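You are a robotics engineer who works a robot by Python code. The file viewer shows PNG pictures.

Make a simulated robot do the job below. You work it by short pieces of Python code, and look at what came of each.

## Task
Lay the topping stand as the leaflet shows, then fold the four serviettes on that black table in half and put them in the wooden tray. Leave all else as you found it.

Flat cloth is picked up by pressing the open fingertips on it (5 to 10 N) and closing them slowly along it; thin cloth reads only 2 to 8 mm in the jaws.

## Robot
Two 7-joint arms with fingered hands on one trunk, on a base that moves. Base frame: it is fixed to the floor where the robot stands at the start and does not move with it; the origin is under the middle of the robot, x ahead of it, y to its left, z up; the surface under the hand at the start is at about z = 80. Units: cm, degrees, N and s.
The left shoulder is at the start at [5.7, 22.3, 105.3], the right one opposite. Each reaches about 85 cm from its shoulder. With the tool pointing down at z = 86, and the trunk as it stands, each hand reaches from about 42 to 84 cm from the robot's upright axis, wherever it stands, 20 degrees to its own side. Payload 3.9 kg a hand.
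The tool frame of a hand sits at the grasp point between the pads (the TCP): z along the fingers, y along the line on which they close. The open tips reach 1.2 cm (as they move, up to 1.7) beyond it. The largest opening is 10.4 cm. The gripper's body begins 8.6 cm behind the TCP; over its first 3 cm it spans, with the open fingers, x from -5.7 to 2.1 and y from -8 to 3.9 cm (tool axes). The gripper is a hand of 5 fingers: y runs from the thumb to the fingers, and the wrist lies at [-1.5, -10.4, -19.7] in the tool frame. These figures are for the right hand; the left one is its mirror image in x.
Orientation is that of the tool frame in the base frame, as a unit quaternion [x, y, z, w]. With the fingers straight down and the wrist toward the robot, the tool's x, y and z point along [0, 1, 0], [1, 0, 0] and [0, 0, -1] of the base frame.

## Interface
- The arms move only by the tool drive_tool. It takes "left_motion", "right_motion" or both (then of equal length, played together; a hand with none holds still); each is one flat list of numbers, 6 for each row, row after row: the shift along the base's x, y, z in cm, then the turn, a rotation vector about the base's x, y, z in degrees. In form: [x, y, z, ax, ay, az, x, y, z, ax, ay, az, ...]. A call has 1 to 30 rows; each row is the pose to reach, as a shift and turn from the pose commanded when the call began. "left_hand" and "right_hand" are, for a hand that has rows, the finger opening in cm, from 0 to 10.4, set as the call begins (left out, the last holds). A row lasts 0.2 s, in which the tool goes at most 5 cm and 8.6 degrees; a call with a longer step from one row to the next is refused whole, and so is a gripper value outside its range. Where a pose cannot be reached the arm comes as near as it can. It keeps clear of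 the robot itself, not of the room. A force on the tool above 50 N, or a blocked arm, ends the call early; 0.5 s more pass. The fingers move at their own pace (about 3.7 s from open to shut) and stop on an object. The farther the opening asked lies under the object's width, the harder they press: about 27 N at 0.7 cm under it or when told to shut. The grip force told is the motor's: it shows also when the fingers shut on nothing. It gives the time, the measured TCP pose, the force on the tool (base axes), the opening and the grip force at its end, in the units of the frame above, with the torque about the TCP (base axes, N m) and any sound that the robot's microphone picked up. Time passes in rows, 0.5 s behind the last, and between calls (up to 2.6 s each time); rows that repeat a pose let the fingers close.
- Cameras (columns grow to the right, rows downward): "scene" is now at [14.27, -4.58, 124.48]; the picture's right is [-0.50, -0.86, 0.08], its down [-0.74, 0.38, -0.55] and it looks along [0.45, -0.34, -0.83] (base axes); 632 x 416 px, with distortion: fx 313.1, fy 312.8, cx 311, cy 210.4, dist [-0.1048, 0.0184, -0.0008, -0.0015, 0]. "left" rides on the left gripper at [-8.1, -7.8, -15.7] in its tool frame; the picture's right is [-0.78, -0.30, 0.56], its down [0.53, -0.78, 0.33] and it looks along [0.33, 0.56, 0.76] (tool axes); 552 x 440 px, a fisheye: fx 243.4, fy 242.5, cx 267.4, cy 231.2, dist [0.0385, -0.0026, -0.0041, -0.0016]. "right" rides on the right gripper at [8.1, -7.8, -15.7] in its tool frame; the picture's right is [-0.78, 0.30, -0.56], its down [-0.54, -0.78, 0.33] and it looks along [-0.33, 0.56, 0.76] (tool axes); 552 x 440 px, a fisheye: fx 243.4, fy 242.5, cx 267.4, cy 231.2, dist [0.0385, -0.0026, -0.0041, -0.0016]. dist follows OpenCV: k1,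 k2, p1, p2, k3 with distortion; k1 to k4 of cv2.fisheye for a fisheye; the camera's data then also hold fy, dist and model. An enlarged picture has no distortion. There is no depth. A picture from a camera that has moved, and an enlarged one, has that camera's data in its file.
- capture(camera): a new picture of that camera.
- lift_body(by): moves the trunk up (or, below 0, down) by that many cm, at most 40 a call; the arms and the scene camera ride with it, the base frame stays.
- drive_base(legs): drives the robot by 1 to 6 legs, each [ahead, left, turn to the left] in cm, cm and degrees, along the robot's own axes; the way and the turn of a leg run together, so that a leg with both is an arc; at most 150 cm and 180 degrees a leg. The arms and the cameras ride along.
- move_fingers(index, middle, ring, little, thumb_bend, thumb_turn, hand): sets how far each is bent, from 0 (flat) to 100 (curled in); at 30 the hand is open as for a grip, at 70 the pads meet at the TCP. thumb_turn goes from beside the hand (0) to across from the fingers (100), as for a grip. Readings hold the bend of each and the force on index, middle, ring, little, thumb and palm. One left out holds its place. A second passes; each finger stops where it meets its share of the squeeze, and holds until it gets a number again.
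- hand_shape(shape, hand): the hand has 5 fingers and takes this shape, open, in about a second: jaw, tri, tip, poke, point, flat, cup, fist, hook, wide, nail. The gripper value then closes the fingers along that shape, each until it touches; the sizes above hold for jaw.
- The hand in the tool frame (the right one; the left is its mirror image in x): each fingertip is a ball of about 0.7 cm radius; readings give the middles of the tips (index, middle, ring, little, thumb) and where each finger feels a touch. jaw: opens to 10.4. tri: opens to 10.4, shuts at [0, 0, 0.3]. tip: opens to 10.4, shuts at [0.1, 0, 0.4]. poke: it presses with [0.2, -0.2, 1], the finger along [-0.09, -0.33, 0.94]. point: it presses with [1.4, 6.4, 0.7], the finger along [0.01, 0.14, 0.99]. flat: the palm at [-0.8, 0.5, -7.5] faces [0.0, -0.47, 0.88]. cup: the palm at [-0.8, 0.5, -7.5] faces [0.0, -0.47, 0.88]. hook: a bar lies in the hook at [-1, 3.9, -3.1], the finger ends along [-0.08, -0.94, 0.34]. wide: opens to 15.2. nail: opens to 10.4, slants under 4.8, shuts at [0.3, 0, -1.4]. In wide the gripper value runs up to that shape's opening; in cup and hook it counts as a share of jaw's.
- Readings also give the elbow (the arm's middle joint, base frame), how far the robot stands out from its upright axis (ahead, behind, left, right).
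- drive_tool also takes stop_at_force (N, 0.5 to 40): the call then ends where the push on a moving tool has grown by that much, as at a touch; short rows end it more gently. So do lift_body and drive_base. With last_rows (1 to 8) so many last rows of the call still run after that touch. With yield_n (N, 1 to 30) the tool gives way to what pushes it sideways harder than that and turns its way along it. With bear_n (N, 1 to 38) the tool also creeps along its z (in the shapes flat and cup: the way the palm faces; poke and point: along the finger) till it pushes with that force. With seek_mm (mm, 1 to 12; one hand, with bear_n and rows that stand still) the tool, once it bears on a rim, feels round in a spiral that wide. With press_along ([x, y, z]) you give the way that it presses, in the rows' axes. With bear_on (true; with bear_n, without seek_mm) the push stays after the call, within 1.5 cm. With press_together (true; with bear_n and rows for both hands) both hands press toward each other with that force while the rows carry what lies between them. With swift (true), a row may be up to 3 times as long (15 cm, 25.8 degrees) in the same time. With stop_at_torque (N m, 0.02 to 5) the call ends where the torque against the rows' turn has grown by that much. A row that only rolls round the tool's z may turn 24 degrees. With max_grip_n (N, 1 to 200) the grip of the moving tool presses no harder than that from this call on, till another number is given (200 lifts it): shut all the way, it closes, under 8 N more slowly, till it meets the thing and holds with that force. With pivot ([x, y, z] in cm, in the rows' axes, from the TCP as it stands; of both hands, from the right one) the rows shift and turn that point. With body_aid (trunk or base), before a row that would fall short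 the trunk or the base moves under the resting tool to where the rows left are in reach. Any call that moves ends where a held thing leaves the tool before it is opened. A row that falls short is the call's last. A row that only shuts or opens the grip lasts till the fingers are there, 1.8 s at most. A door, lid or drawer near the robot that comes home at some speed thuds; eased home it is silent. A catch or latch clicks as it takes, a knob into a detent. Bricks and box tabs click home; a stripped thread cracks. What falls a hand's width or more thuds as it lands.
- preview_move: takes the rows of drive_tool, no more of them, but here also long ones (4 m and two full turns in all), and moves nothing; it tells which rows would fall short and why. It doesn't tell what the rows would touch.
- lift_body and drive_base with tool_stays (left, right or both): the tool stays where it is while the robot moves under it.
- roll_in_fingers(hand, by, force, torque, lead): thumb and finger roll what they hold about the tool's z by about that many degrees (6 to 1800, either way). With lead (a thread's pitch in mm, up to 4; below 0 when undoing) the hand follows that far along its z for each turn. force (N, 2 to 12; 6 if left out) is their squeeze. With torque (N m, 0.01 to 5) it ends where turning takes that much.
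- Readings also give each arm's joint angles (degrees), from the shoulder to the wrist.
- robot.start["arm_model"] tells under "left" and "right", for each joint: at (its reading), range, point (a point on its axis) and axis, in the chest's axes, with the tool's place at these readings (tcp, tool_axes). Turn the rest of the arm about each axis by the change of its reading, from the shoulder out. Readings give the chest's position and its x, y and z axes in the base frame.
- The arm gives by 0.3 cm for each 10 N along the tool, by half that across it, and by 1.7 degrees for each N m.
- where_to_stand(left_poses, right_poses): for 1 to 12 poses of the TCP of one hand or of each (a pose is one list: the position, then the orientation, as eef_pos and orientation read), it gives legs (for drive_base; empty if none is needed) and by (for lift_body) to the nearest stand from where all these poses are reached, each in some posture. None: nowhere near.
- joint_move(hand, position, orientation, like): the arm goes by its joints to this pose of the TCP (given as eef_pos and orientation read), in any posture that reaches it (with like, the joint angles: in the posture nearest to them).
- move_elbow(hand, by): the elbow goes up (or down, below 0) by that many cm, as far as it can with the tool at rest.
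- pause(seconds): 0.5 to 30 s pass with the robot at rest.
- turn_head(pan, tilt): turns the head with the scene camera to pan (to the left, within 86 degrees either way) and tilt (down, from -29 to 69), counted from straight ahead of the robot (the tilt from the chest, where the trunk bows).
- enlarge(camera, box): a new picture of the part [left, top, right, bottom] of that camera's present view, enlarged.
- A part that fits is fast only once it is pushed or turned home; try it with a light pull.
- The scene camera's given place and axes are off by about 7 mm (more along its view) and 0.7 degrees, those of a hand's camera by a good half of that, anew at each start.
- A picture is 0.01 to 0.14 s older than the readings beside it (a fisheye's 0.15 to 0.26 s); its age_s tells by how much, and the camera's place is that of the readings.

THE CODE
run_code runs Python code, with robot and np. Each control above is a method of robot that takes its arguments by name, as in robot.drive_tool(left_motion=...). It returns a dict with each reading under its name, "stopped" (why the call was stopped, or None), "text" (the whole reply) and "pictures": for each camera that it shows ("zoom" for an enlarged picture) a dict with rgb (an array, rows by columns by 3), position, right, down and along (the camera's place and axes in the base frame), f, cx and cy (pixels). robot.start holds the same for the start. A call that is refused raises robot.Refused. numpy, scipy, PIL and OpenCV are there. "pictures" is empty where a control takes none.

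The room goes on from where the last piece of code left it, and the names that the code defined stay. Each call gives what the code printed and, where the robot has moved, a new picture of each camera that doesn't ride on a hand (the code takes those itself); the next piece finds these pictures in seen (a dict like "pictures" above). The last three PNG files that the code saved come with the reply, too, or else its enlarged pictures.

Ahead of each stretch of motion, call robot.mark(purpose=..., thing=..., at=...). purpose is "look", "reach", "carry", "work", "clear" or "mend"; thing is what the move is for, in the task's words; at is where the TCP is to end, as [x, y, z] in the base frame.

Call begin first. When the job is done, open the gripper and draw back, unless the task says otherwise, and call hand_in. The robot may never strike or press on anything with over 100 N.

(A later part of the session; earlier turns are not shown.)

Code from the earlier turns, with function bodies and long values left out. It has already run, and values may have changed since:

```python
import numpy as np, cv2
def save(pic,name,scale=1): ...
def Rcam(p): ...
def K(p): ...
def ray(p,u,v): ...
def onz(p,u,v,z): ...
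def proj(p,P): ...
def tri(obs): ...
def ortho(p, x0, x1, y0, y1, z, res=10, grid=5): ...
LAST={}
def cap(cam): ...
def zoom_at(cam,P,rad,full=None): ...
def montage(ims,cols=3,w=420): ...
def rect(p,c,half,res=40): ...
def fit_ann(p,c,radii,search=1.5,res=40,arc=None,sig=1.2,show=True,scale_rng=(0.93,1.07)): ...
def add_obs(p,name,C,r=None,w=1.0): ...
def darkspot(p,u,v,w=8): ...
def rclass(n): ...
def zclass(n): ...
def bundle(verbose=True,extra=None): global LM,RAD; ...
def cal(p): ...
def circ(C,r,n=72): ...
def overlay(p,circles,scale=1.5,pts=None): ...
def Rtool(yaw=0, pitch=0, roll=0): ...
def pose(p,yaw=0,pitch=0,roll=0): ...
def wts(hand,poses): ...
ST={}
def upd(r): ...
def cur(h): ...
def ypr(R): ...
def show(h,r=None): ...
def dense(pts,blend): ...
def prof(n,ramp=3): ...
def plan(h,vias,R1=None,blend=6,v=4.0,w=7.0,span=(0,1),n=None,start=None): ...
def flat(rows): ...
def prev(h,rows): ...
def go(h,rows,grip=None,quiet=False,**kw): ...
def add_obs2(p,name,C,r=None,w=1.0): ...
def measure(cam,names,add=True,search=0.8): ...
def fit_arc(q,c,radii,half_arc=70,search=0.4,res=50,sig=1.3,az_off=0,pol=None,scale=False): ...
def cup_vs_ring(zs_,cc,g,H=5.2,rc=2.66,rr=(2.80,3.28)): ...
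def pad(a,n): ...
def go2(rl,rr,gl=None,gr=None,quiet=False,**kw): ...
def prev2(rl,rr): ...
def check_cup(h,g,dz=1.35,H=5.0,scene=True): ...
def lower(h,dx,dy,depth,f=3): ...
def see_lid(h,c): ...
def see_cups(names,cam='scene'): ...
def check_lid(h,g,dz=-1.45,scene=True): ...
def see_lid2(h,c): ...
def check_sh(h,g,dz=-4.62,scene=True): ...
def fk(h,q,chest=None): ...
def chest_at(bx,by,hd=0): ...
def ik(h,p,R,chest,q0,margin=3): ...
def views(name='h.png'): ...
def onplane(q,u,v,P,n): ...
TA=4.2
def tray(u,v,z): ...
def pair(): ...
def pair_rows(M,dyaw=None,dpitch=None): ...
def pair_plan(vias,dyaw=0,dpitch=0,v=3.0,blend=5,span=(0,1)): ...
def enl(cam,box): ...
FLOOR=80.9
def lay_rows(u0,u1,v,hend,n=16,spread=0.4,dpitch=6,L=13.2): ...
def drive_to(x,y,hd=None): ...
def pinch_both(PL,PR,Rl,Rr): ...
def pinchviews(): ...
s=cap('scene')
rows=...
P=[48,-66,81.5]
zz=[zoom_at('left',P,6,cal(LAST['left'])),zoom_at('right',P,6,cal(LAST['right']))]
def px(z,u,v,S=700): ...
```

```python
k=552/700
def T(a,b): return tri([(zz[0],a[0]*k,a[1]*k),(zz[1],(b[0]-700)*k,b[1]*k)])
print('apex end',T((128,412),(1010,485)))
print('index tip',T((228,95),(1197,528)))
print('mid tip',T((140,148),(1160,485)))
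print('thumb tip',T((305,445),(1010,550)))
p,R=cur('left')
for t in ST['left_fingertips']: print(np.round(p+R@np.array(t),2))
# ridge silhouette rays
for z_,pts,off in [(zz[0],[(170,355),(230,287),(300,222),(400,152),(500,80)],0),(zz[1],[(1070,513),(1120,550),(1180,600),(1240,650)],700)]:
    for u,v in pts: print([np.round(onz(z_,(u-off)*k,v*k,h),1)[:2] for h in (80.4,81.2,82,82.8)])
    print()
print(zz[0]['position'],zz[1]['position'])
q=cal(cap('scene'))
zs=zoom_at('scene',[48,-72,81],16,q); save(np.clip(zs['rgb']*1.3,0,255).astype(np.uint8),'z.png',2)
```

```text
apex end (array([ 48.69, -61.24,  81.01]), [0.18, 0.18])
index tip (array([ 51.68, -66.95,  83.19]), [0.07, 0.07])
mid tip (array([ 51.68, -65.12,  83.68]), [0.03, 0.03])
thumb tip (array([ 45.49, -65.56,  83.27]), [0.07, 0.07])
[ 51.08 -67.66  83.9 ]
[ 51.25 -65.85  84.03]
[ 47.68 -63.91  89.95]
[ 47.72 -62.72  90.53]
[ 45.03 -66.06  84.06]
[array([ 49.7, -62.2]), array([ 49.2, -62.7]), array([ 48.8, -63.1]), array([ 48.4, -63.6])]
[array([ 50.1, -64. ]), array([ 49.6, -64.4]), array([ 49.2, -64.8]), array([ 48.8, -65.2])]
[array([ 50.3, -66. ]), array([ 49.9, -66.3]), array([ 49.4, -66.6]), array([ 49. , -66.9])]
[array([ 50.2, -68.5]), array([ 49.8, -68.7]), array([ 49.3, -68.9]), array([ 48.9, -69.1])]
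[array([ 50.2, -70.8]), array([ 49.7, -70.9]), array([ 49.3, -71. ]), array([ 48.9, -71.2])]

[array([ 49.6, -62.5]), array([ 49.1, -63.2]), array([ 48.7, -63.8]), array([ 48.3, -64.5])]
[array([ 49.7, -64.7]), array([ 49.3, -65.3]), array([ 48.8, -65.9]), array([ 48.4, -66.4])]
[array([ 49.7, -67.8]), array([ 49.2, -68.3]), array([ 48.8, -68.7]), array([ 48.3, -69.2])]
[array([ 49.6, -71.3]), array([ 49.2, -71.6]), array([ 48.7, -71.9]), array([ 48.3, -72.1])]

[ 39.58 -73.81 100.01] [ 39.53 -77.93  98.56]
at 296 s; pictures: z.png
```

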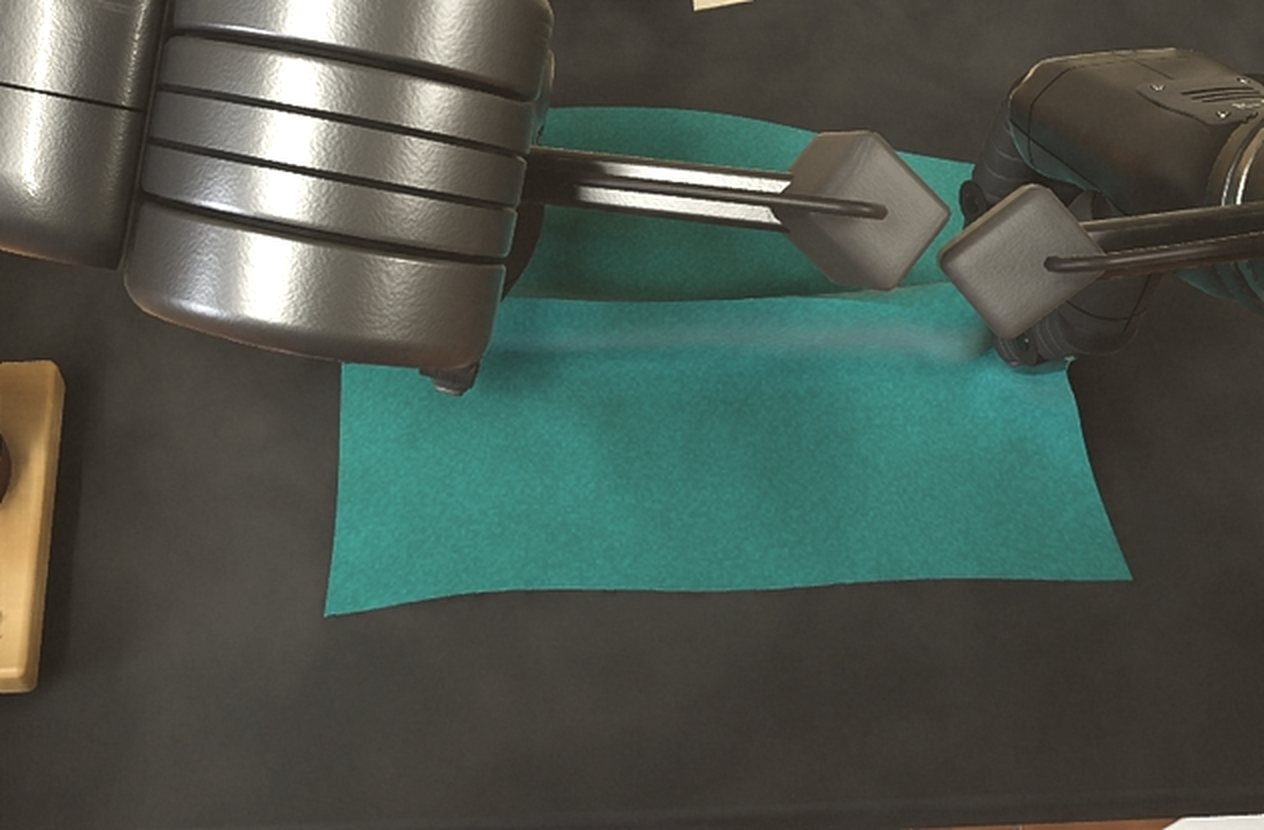

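```python
robot.mark(purpose='reach',thing='teal serviette',at=[48.3,-66.0,81.45])
rows=plan('left',[[48.3,-66.0,81.45]],None,v=1.2)
r=go('left',rows)
r=go('left',np.zeros((5,6)),grip=0,max_grip_n=12)
print(ST['left_fingertips'],ST['left_finger forces'])
pinchviews()
```

```text
t 297.1 stopped: None base [6.17, -66.46, 0.6] chest [8.3, -66.24, 106.1]
  left [ 48.3  -66.    81.48] ypr [-5.59 -0.25  0.07] F [0.1, -0.1, 0.2] w 4.54 grip 0.2 ff [0.0, 0.1, 0.1, 0.0, 0.1, 0.0] q [90.5, 21.4, -90.4, 124.7, 44.4, -95.8, 94.7]
  >> ["left joints allow a turn about the tool's z of: [250.0, -80.0]"]
t 301.0 stopped: None base [6.17, -66.46, 0.6] chest [8.28, -66.23, 106.1]
  left [ 48.3  -65.99  81.5 ] ypr [-5.59 -0.09  0.24] F [0.6, 0.6, 2.8] w 0.0 grip 12.1 ff [0.0, 0.0, 0.0, 0.1, 0.0, 0.0] q [90.5, 21.4, -90.4, 124.7, 44.4, -95.9, 94.7]
  >> ["left joints allow a turn about the tool's z of: [250.0, -80.0]"]
[[-0.93, 0.42, 0.43], [0.77, 0.18, 0.48], [2.54, -0.52, -6.64], [3.71, -0.51, -6.95], [-0.16, -0.91, 0.38]] [0.0, 0.0, 0.0, 0.1, 0.0, 0.0]
at 301 s; pictures: scene, h.png, z.png
```

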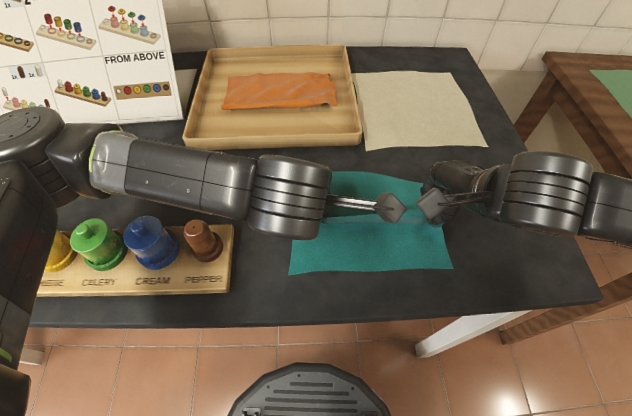

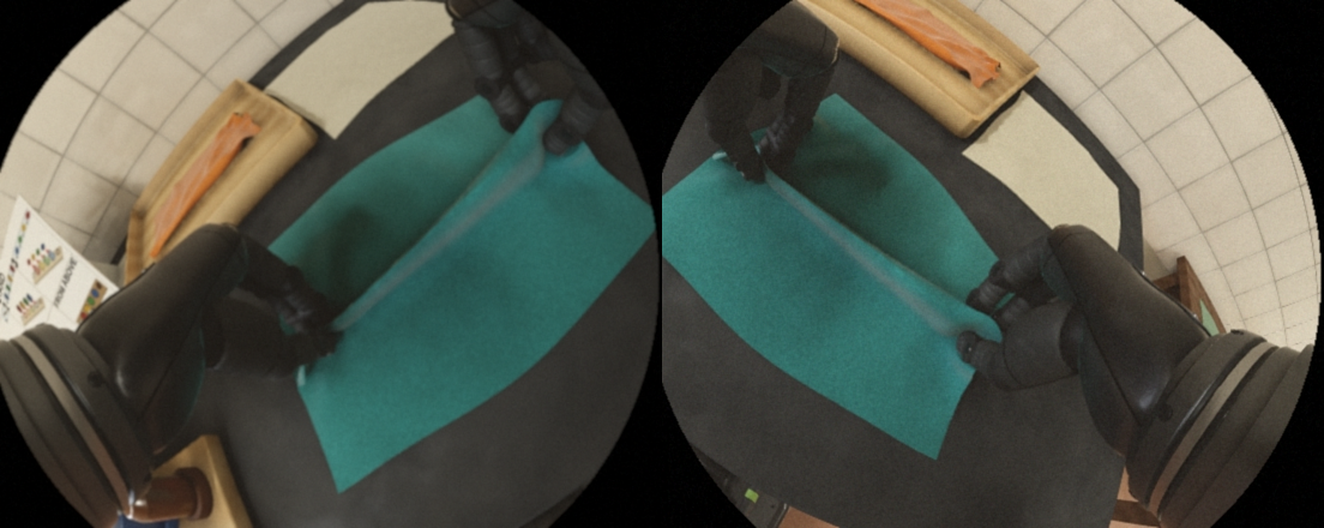

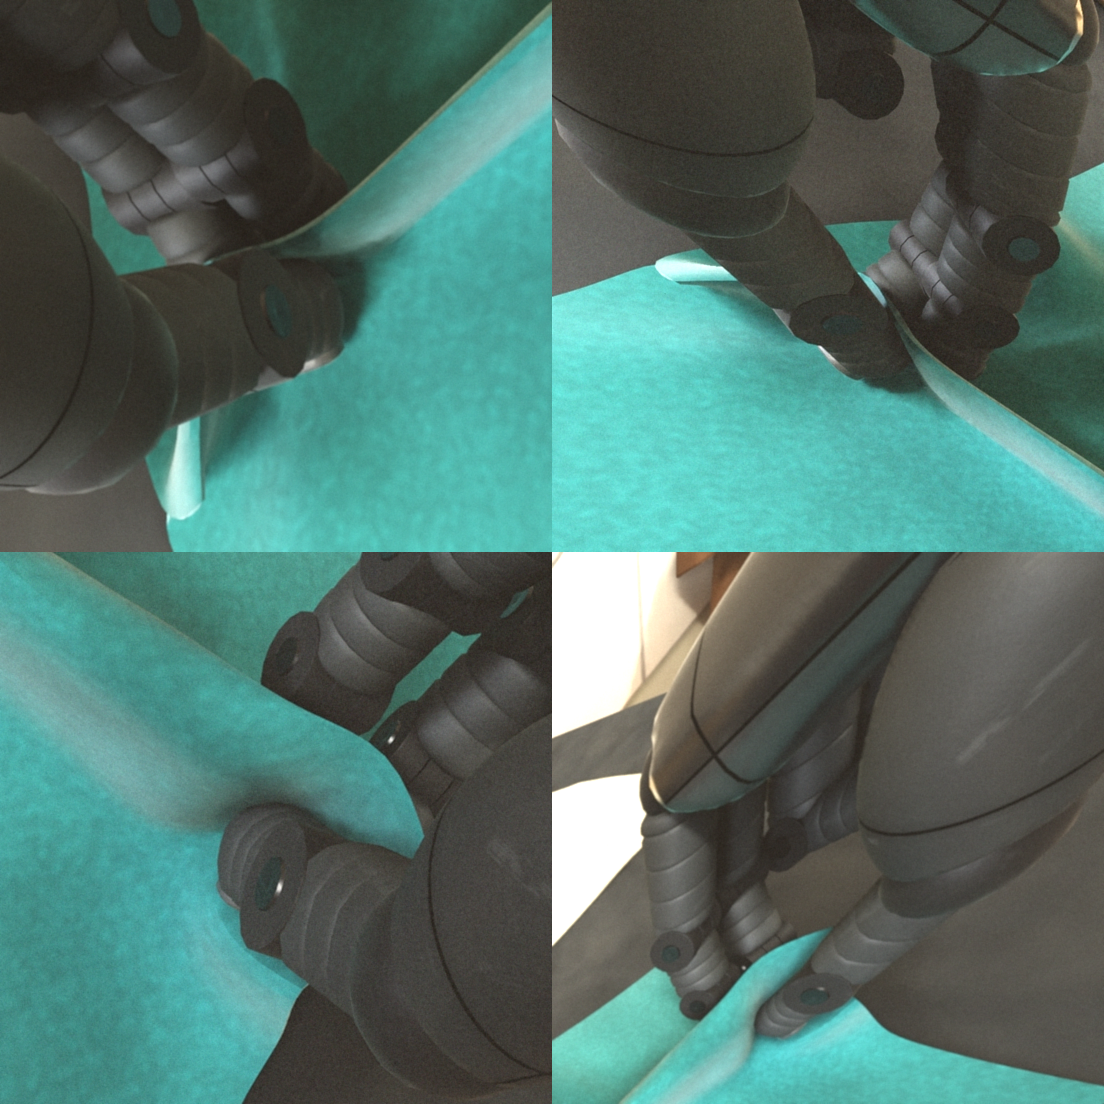

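```python
robot.mark(purpose='work',thing='teal serviette',at=[48.3,-66.2,86.5])
pl,_=cur('left'); pr,_=cur('right')
rl=plan('left',[[48.3,-66.2,86.5]],None,n=7); rr=plan('right',[[48.35,-84.8,86.5]],None,n=7)
r=go2(rl,rr)
print(ST['left_fingertips'],ST['right_fingertips'])
pinchviews()
```

```text
t 302.9 stopped: None base [6.17, -66.46, 0.6] chest [8.33, -66.24, 106.04]
  left [ 48.34 -66.25  86.44] ypr [-5.59 -0.08  0.08] F [0.2, -0.1, 0.0] w 0.0 grip 11.9 ff [0.1, 0.1, 0.1, 0.0, 0.1, 0.0] q [95.7, 20.6, -85.0, 125.0, 52.4, -99.0, 93.5]
  right [ 48.37 -84.82  86.53] ypr [ 8.28 -0.    0.  ] F [0.5, -0.4, -0.5] w 0.31 grip 11.8 ff [0.0, 0.0, 0.0, 0.0, 0.1, 0.1] q [94.4, 62.8, -82.3, 139.1, 56.5, -80.4, 70.0]
  >> ["left joints allow a turn about the tool's z of: [250.0, -110.0]", "right joints allow a turn about the tool's z of: [100.0, -240.0]"]
[[-0.93, 0.42, 0.43], [0.77, 0.18, 0.48], [2.41, -0.45, -6.56], [3.71, -0.51, -6.95], [-0.16, -0.91, 0.38]] [[0.78, 0.41, 0.21], [-1.24, -0.18, 0.29], [-2.48, -0.38, -6.57], [-3.76, -0.51, -7.13], [0.23, -0.94, 0.2]]
at 303 s; pictures: scene, h.png, z.png
```

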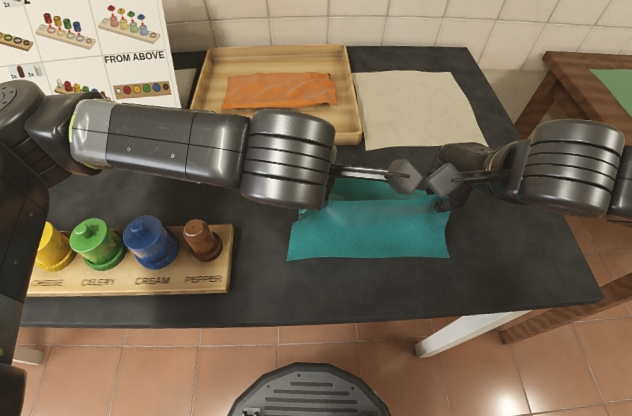

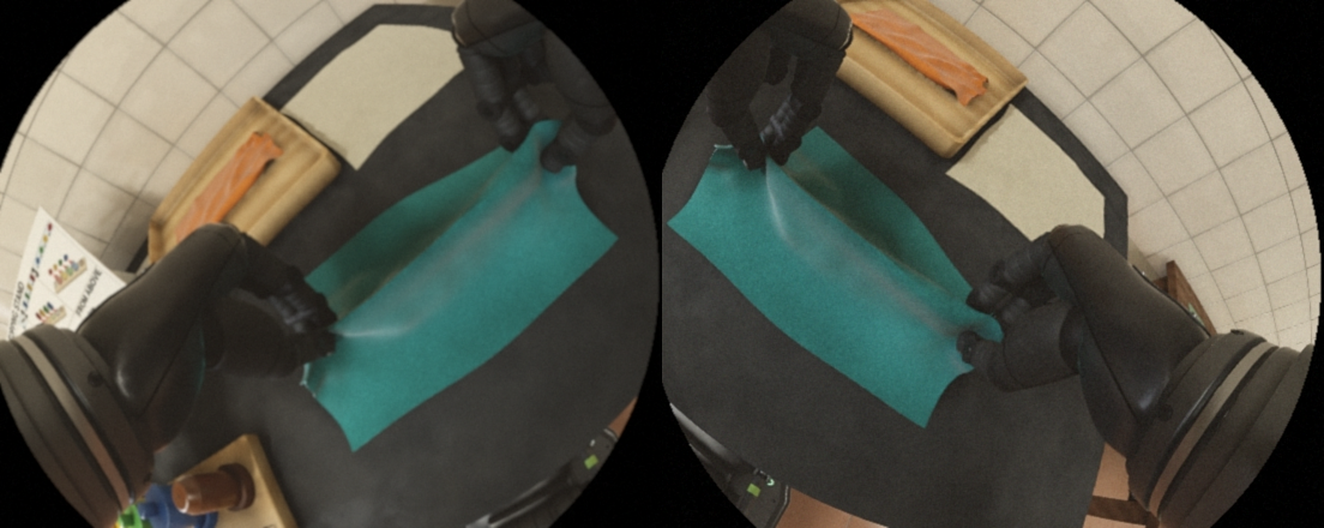

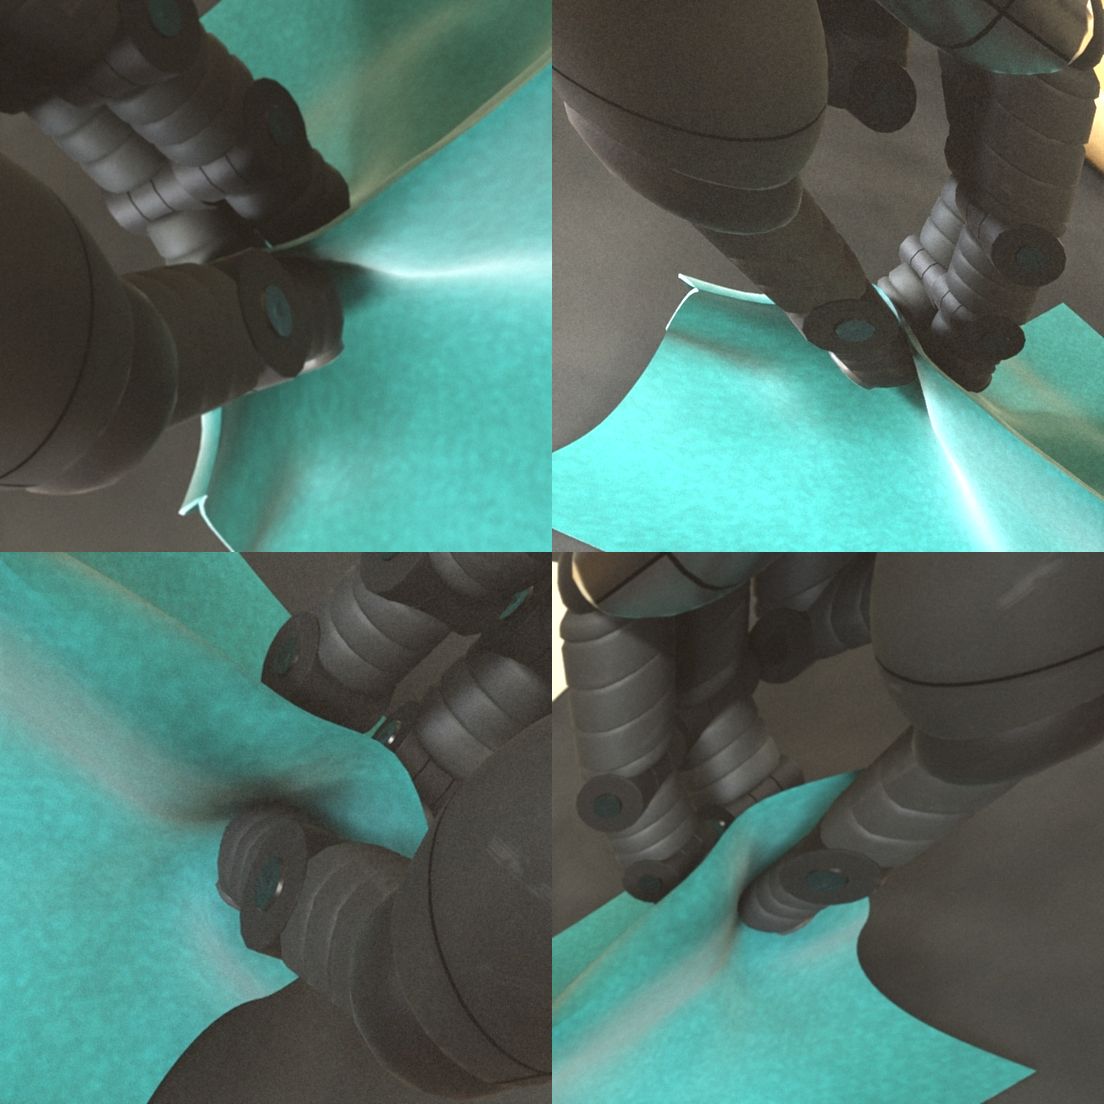

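```python
m,yw,d=pair(); print(m,yw,d,TA,FLOOR)
robot.mark(purpose='carry',thing='teal serviette',at=[54,-75.0,99.5])
rl,rr=pair_plan([[m[0],m[1],96.5],[54,m[1]+0.5,99.5]],dyaw=0,dpitch=4,v=2.0,blend=4,span=(0.5,1))
r=prev2(rl,rr); print(r['text'][:300])
assert 'every row is in reach' in r['text']
r=go2(rl,rr)
print(ST['left_fingertips'],ST['right_fingertips'])
pinchviews()
```

```text
[ 48.36 -75.53  86.48] 0.0925617603688587 18.570024232617463 4.2 80.9
preview 11 every row is in reach
left fingertips at the last pose, as now bent (base frame): [[54.3, -66.7, 99.1], [54.3, -65.1, 99.0], [53.4, -63.3, 105.9], [53.2, -62.0, 106.4], [53.1, -65.9, 99.0]]
right fingertips at the last pose, as now bent (base frame): [[54.3, -83.5, 99.3], [54.0, -85.6, 99.2], [53.5, -86.9, 106.1], [53.5, -88.1, 106.6], [53.1, -84.3, 99.3]]
every row is in reach
left fingertips at the last pose, as now bent (base frame): [[54.3, -66.7, 99.1], [54.3, -65.1, 99.0], [53.4, -63.3, 105.9], [53.2, -62.0, 106.4], [53.1, -65.9, 99.0]]
right fingertips at the last pose, as now bent (base frame): [[54.3, -83.5, 99.3], [54.0, -85.6, 99.2], [53.5,
t 305.5 stopped: None base [6.17, -66.46, 0.6] chest [8.29, -66.23, 106.19]
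  left [ 53.97 -65.77  99.46] ypr [-5.58  3.87  0.51] F [0.1, 0.0, -0.2] w 0.0 grip 12.0 ff [0.1, 0.0, 0.0, 0.1, 0.0, 0.0] q [110.1, 21.1, -76.8, 112.8, 65.0, -98.1, 81.0]
  right [ 54.02 -84.34  99.57] ypr [ 8.18  3.95 -0.53] F [0.0, 0.0, 0.1] w 0.31 grip 12.7 ff [0.0, 0.0, 0.0, 0.0, 0.1, 0.1] q [108.7, 55.5, -73.6, 124.6, 72.2, -87.3, 59.9]
  >> ["left joints allow a turn about the tool's z of: [210.0, -120.0]", "right joints allow a turn about the tool's z of: [140.0, -210.0]"]
[[-0.93, 0.42, 0.43], [0.77, 0.18, 0.48], [2.41, -0.45, -6.56], [3.71, -0.51, -6.95], [-0.16, -0.91, 0.38]] [[0.78, 0.41, 0.21], [-1.24, -0.18, 0.29], [-2.48, -0.38, -6.57], [-3.76, -0.51, -7.13], [0.23, -0.94, 0.2]]
at 306 s; pictures: scene, h.png, z.png
```

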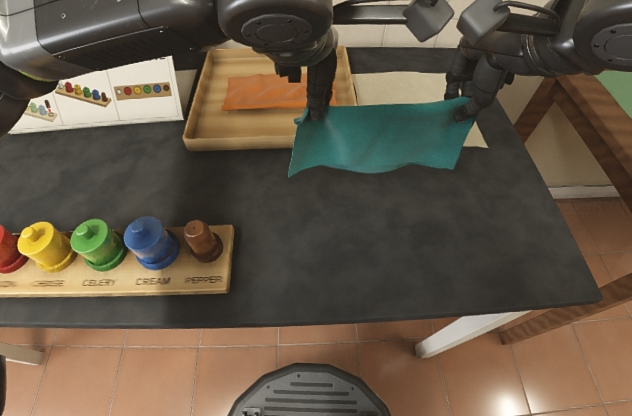

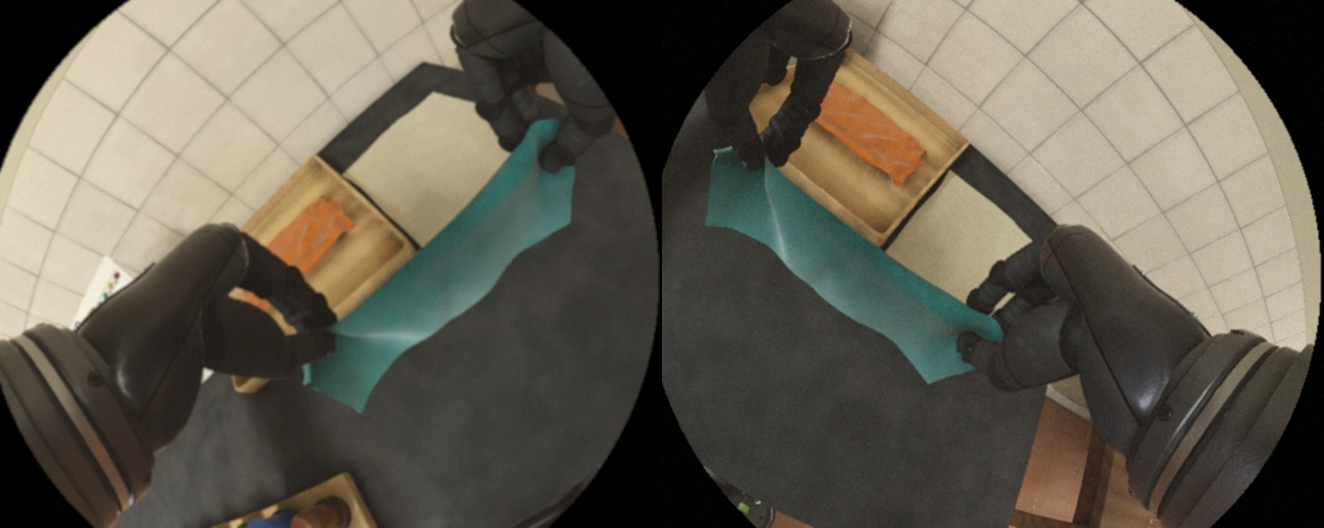

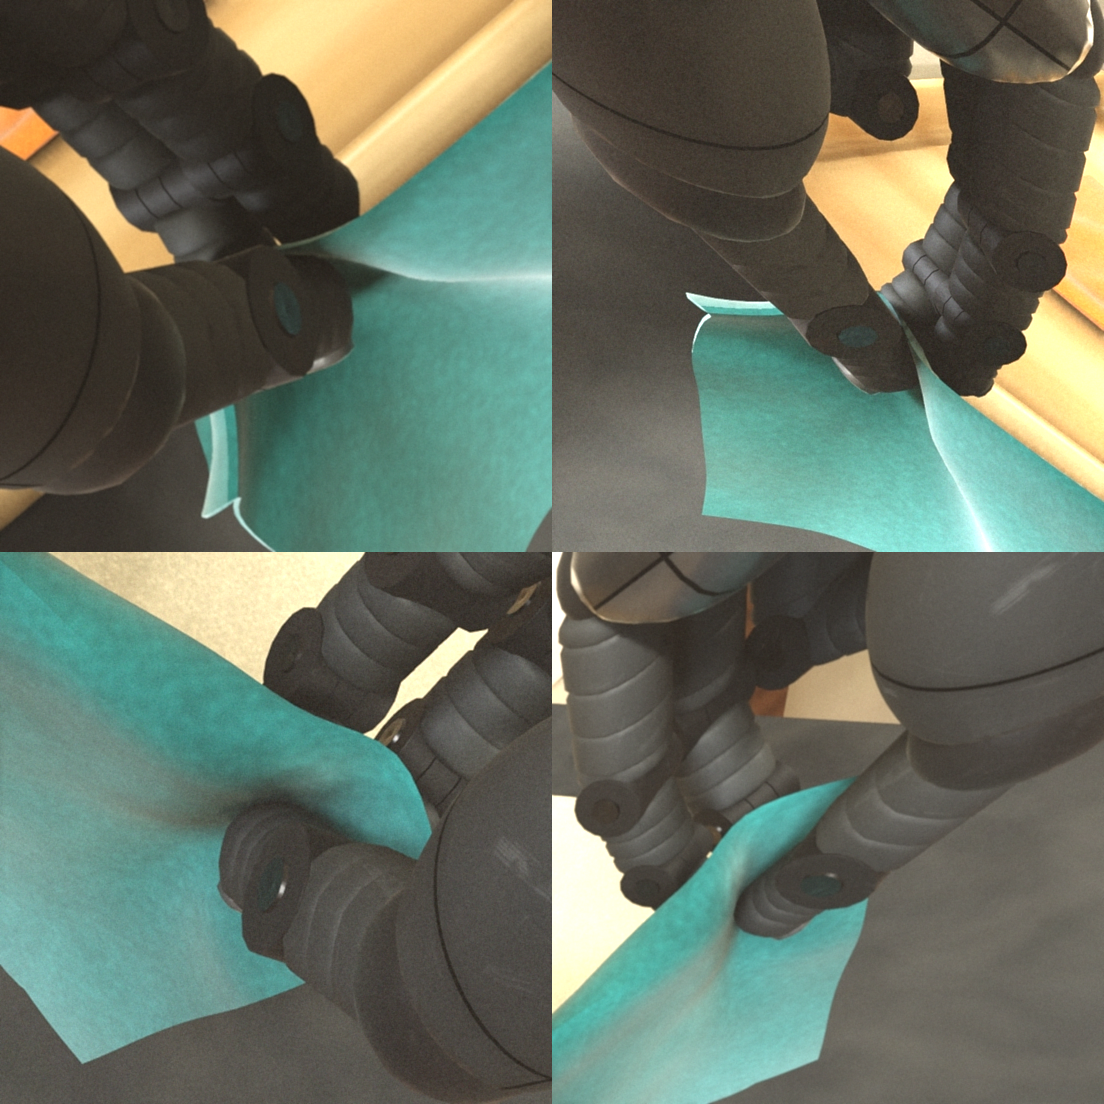

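```python
robot.mark(purpose='carry',thing='teal serviette',at=[round(float(x),1) for x in tray(12,-0.7,96)])
r=drive_to(16,-65)
m,yw,d=pair(); print(m,yw,d)
tg=tray(12.0,-0.7,96.0); print(tg)
rl,rr=pair_plan([[tg[0]-5,tg[1]-2,99.5],tg],dyaw=TA-yw,dpitch=12,v=1.8,blend=4)
print(len(rl))
r=prev2(rl[:30],rr[:30]); print(r['text'][:600])
pinchviews()
```

```text
t 308.2 stopped: None base [16.05, -64.86, 0.4] chest [18.03, -64.78, 106.19]
  left [ 63.66 -64.33  99.47] ypr [-5.58  3.87  0.51] F [0.2, -0.2, 0.0] w 0.0 grip 12.2 ff [0.0, 0.0, 0.1, 0.0, 0.0, 0.1] q [110.1, 21.1, -76.8, 112.9, 65.0, -98.2, 81.1]
  right [ 63.72 -82.91  99.6 ] ypr [ 8.18  3.95 -0.53] F [0.0, -0.4, 0.1] w 0.31 grip 12.1 ff [0.0, 0.0, 0.0, 0.1, 0.0, 0.0] q [108.7, 55.6, -73.6, 124.7, 72.2, -87.3, 59.9]
[ 63.69 -73.62  99.53] 0.18502340263591435 18.580096878111263
[ 93.22 -55.52  96.  ]
23
preview 23 every row is in reach
left fingertips at the last pose, as now bent (base frame): [[93.1, -47.2, 95.6], [93.0, -45.6, 95.5], [90.5, -43.9, 102.1], [90.2, -42.7, 102.6], [91.9, -46.4, 95.3]]
right fingertips at the last pose, as now bent (base frame): [[94.2, -63.9, 95.8], [94.1, -66.0, 95.7], [92.3, -67.5, 102.4], [92.3, -68.7, 102.9], [93.1, -64.8, 95.6]]
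every row is in reach
left fingertips at the last pose, as now bent (base frame): [[93.1, -47.2, 95.6], [93.0, -45.6, 95.5], [90.5, -43.9, 102.1], [90.2, -42.7, 102.6], [91.9, -46.4, 95.3]]
right fingertips at the last pose, as now bent (base frame): [[94.2, -63.9, 95.8], [94.1, -66.0, 95.7], [92.3, -67.5, 102.4], [92.3, -68.7, 102.9], [93.1, -64.8, 95.6]]
at 309 s; pictures: scene, h.png, z.png
```

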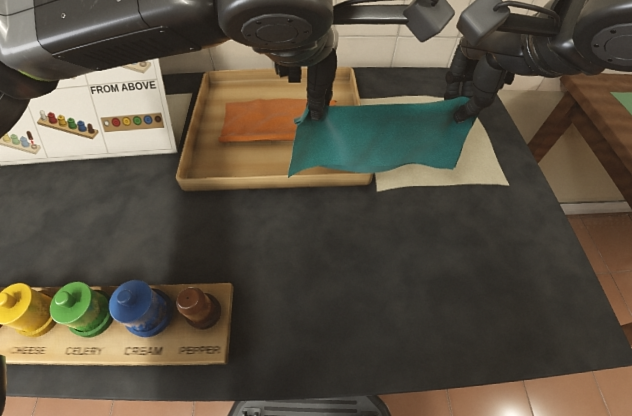

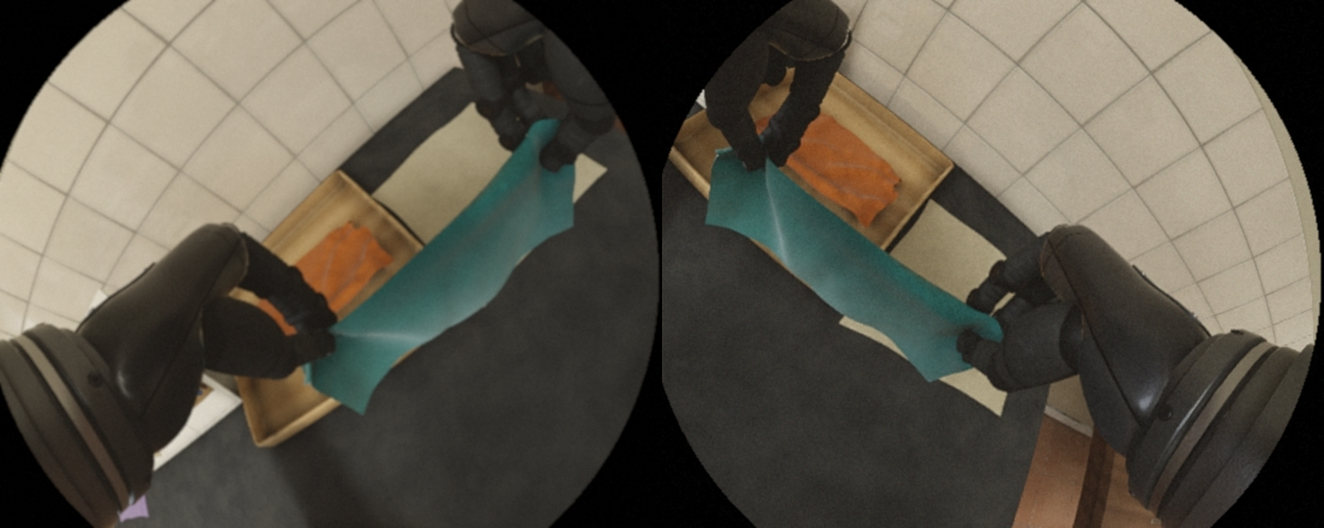

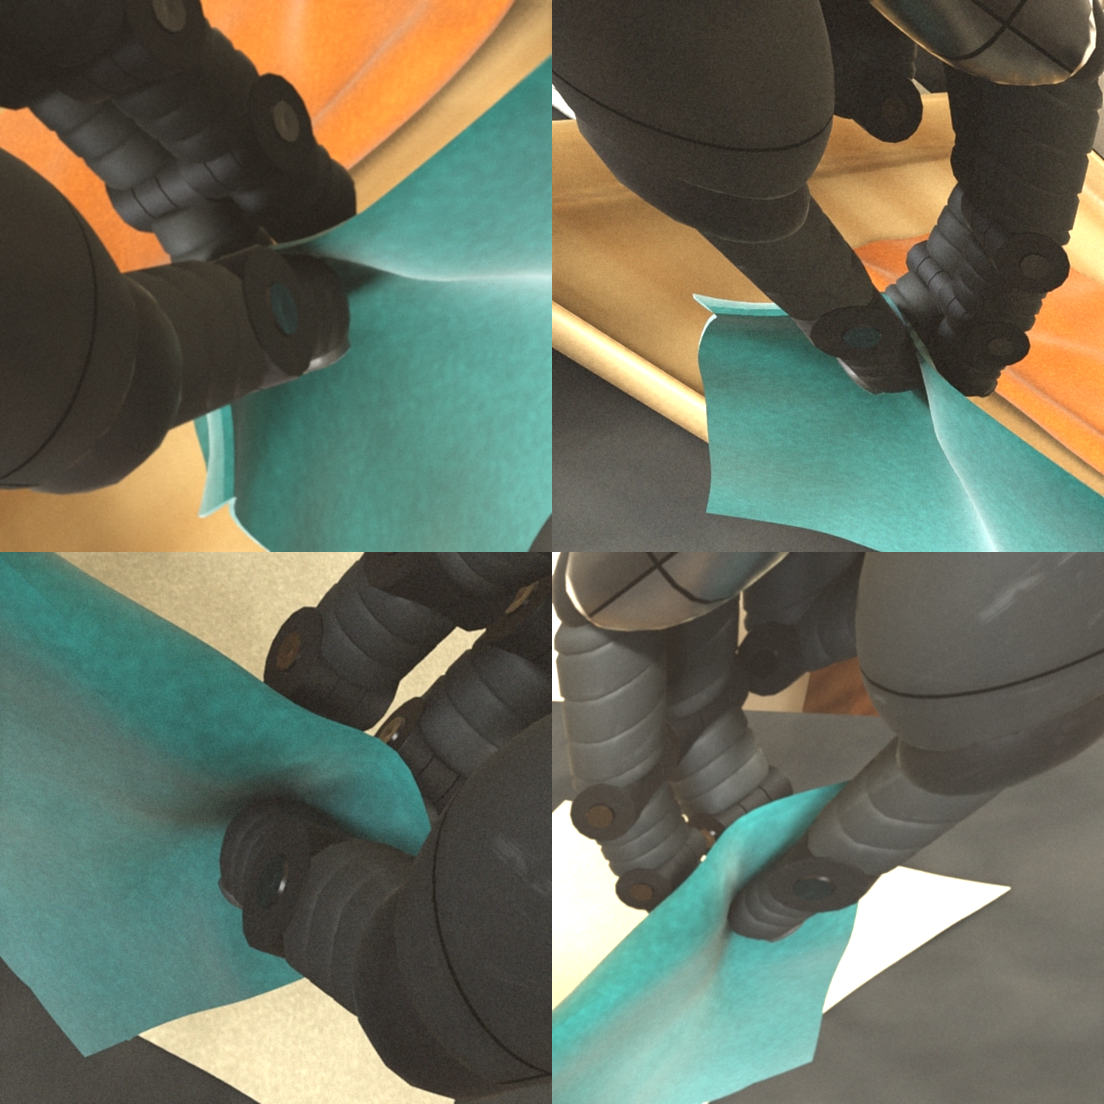

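```python
r=go2(rl,rr)
print(pair()); print(ST['left_fingertips'],ST['right_fingertips'])
pinchviews()
```

```text
t 315.5 stopped: None base [16.04, -64.86, 0.4] chest [18.28, -64.6, 106.15]
  left [ 92.59 -46.33  95.9 ] ypr [-1.52 15.83  1.44] F [0.3, 0.2, 0.0] w 0.0 grip 11.8 ff [0.0, 0.0, 0.0, 0.0, 0.1, 0.0] q [100.8, 27.2, -79.3, 64.0, 53.0, -58.5, 40.6]
  right [ 93.96 -64.81  96.06] ypr [11.98 15.79 -2.32] F [-0.4, -0.7, 0.1] w 0.31 grip 11.9 ff [0.1, 0.0, 0.1, 0.1, 0.0, 0.0] q [102.3, 3.6, -79.6, 44.1, 54.7, -54.7, 34.9]
  >> ["left joints allow a turn about the tool's z of: [60.0, -70.0]", "right joints allow a turn about the tool's z of: [40.0, -30.0]"]
(array([ 93.28, -55.57,  95.98]), np.float64(4.2398208970921845), np.float64(18.53071234464558))
[[-0.91, 0.28, 0.41], [0.77, 0.18, 0.48], [2.41, -0.45, -6.56], [3.71, -0.51, -6.95], [-0.16, -0.91, 0.38]] [[0.78, 0.41, 0.21], [-1.24, -0.18, 0.29], [-2.48, -0.38, -6.57], [-3.76, -0.51, -7.13], [0.23, -0.94, 0.2]]
at 316 s; pictures: scene, h.png, z.png
```

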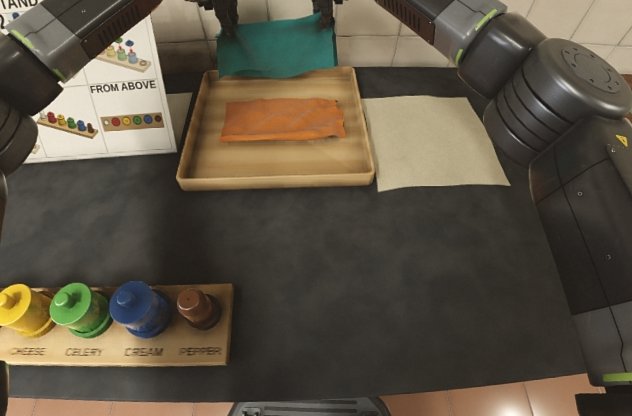

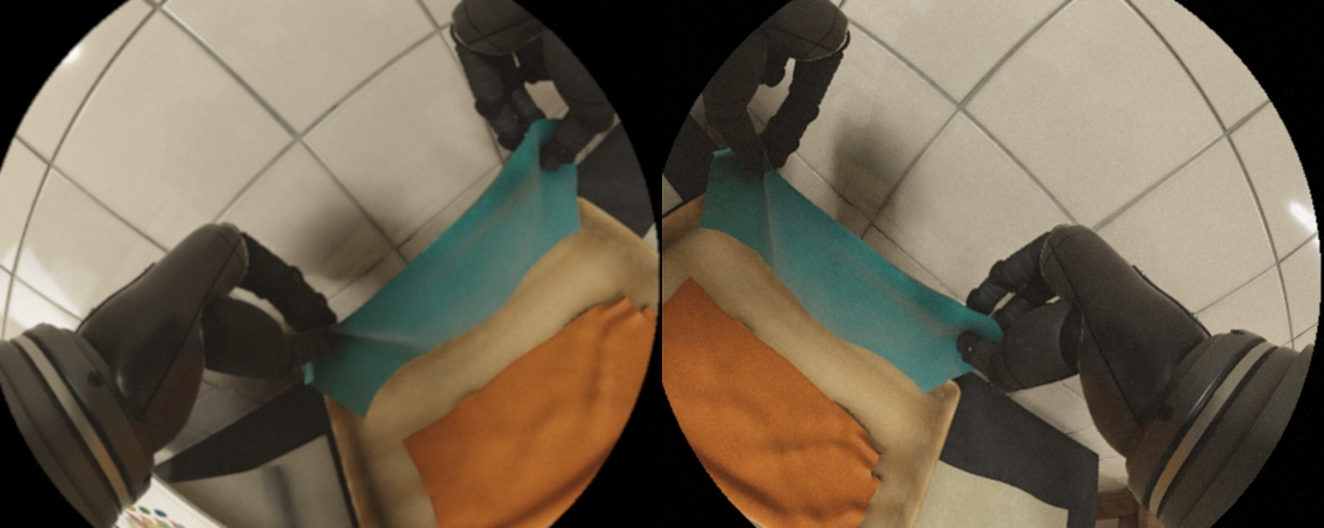

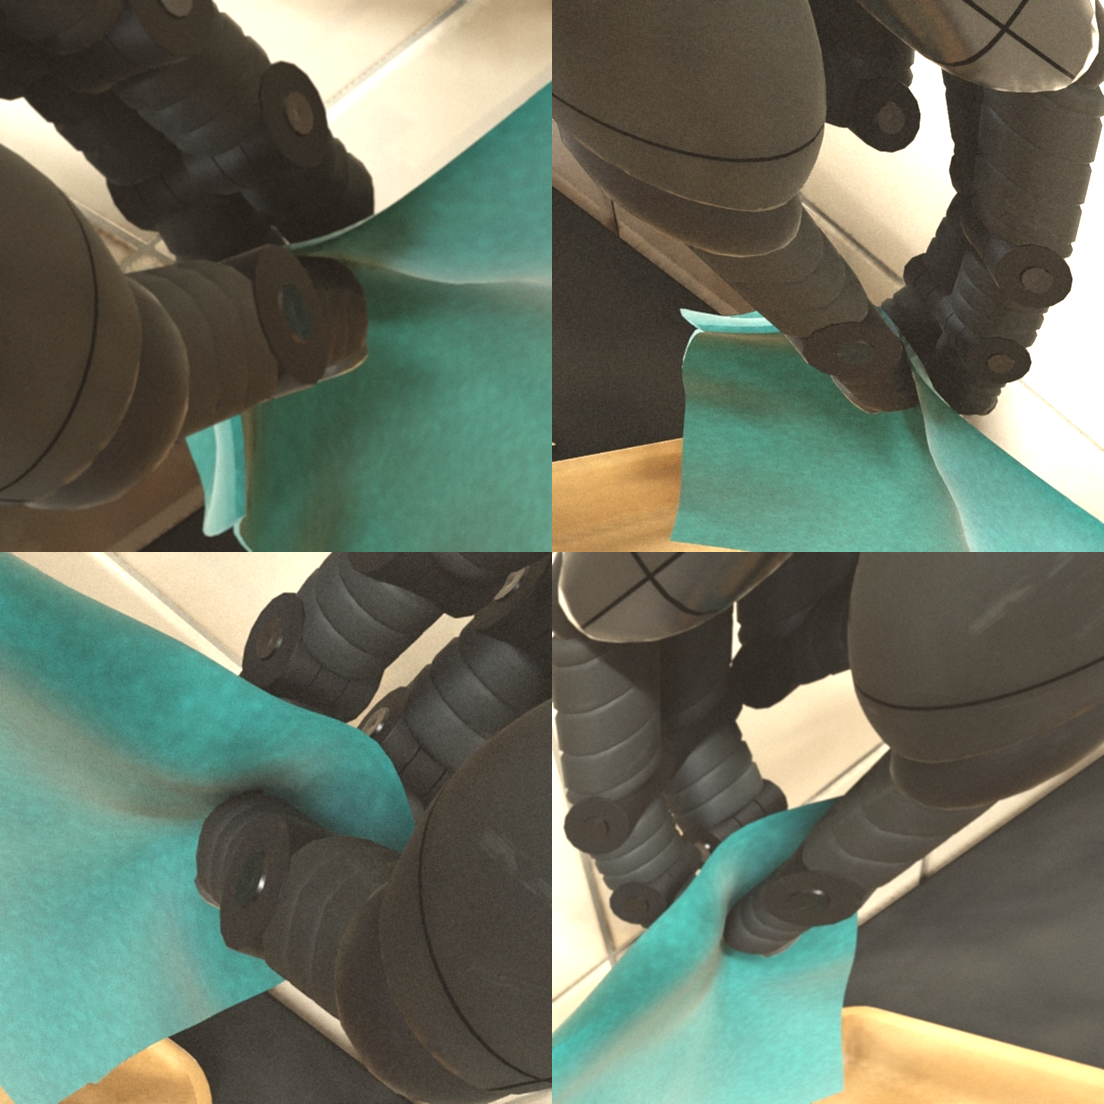

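```python
L=cal(LAST['left']); Rr=cal(LAST['right'])
S=cal(cap('scene'))
def U(P): 
    a=np.radians(TA); d=np.array(P)[:2]-tray(0,0,0)[:2]; return np.round([d[0]*np.cos(a)+d[1]*np.sin(a),-d[0]*np.sin(a)+d[1]*np.cos(a),P[2]],1)
A=tri([(L,365/1.2,416/1.2),(Rr,(700-662.4)/1.2,227/1.2),(S,219,77)]); print(A,U(A[0]))
B=tri([(L,580/1.2,228/1.2),(Rr,(922-662.4)/1.2,393/1.2),(S,338,66)]); print(B,U(B[0]))
zs=zoom_at('scene',tray(10,0,88),20,S); save(np.clip(zs['rgb']*1.2,0,255).astype(np.uint8),'z.png',2)
```

```text
(array([ 89.94, -42.87,  85.99]), [0.23, 0.12, 0.15]) [ 9.7 12.2 86. ]
(array([ 93.78, -67.68,  86.16]), [0.02, 0.63, 0.65]) [ 11.7 -12.9  86.2]
at 316 s; pictures: z.png
```

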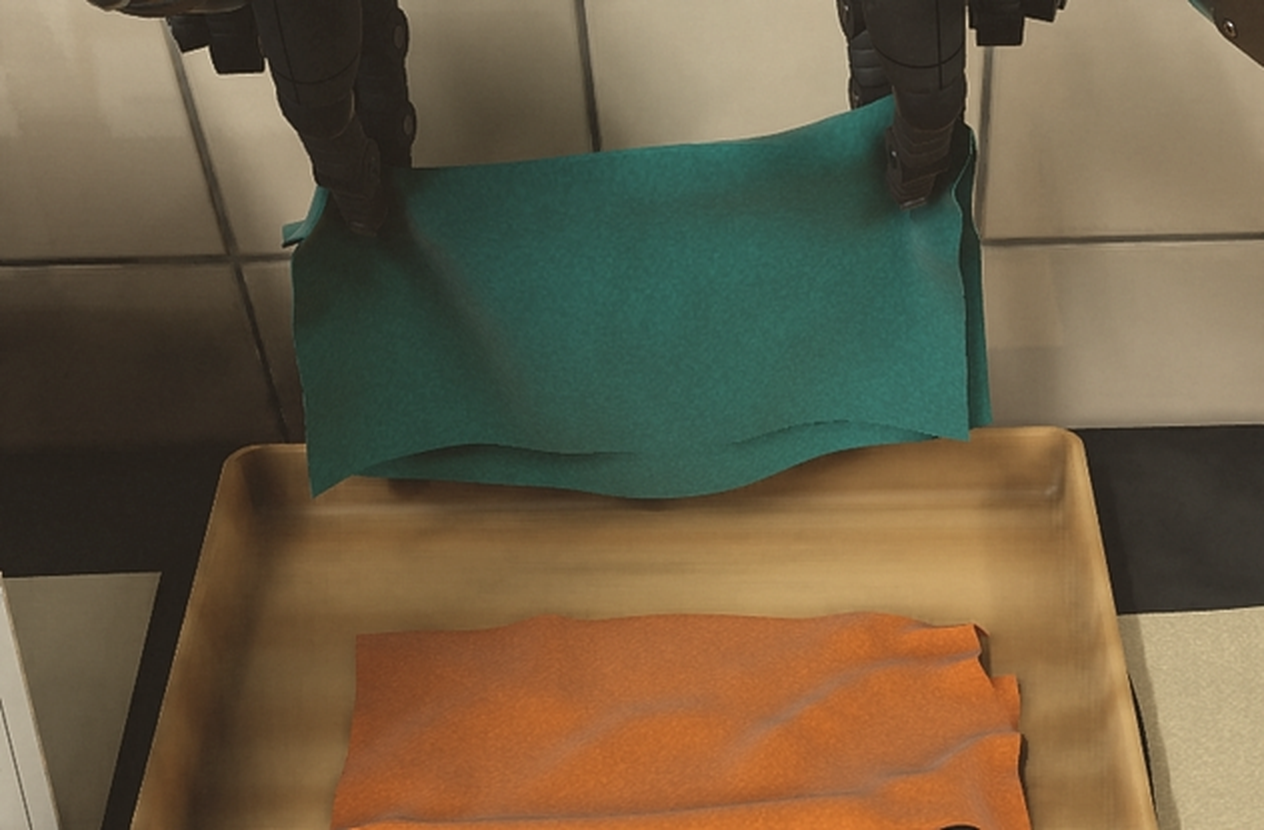

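```python
rl,rr,M=lay_rows(12.0,-2.0,-0.6,2.4,n=18,spread=0.3,dpitch=6,L=11.6)
print([list(U(m_)[[0,2]]) for m_ in M])
r=prev2(rl,rr); assert 'every row is in reach' in r['text']
robot.mark(purpose='work',thing='teal serviette',at=[round(float(x),1) for x in M[-1]])
r=go2(rl,rr)
print(pair())
views()
S=cal(cap('scene')); zs=zoom_at('scene',tray(2,0,82),20,S); save(np.clip(zs['rgb']*1.2,0,255).astype(np.uint8),'z.png',2)
```

```text
[[np.float64(11.8), np.float64(95.7)], [np.float64(11.1), np.float64(95.0)], [np.float64(9.9), np.float64(93.8)], [np.float64(8.6), np.float64(92.3)], [np.float64(7.2), np.float64(91.7)], [np.float64(6.0), np.float64(91.2)], [np.float64(4.7), np.float64(90.7)], [np.float64(3.6), np.float64(90.2)], [np.float64(2.5), np.float64(89.5)], [np.float64(1.6), np.float64(88.8)], [np.float64(0.7), np.float64(88.1)], [np.float64(-0.1), np.float64(87.3)], [np.float64(-0.7), np.float64(86.4)], [np.float64(-1.2), np.float64(85.6)], [np.float64(-1.6), np.float64(84.7)], [np.float64(-1.9), np.float64(83.9)], [np.float64(-2.0), np.float64(83.5)], [np.float64(-2.0), np.float64(83.3)]]
preview 18 every row is in reach
left fingertips at the last pose, as now bent (base frame): [[79.0, -47.9, 82.9], [79.0, -46.3, 82.9], [75.9, -44.7, 89.2], [75.5, -43.5, 89.6], [77.9, -47.1, 82.5]]
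right fingertips at the last pose, as now bent (base frame): [[80.2, -64.9, 83.2], [80.1, -67.0, 83.1], [77.6, -68.5, 89.4], [77.6, -69.7, 89.9], [79.1, -65.8, 82.8]]
t 320.3 stopped: None base [16.04, -64.86, 0.4] chest [18.12, -64.6, 106.26]
  left [ 78.52 -47.03  83.23] ypr [-1.1  21.68  2.03] F [0.4, 0.2, 0.2] w 0.0 grip 11.8 ff [0.1, 0.0, 0.0, 0.1, 0.0, 0.0] q [83.9, 45.5, -84.7, 107.5, 21.9, -64.7, 73.9]
  right [ 79.87 -65.85  83.37] ypr [11.53 21.55 -3.28] F [-0.5, 0.1, -0.3] w 0.31 grip 12.2 ff [0.0, 0.0, 0.0, 0.0, 0.1, 0.1] q [88.4, 23.8, -89.5, 95.9, 23.1, -65.6, 74.0]
  >> ["left joints allow a turn about the tool's z of: [50.0, -120.0]", "right joints allow a turn about the tool's z of: [140.0, -50.0]"]
(array([ 79.19, -56.44,  83.3 ]), np.float64(4.1029247217550004), np.float64(18.868357109192093))
at 320 s; pictures: scene, h.png, z.png
```

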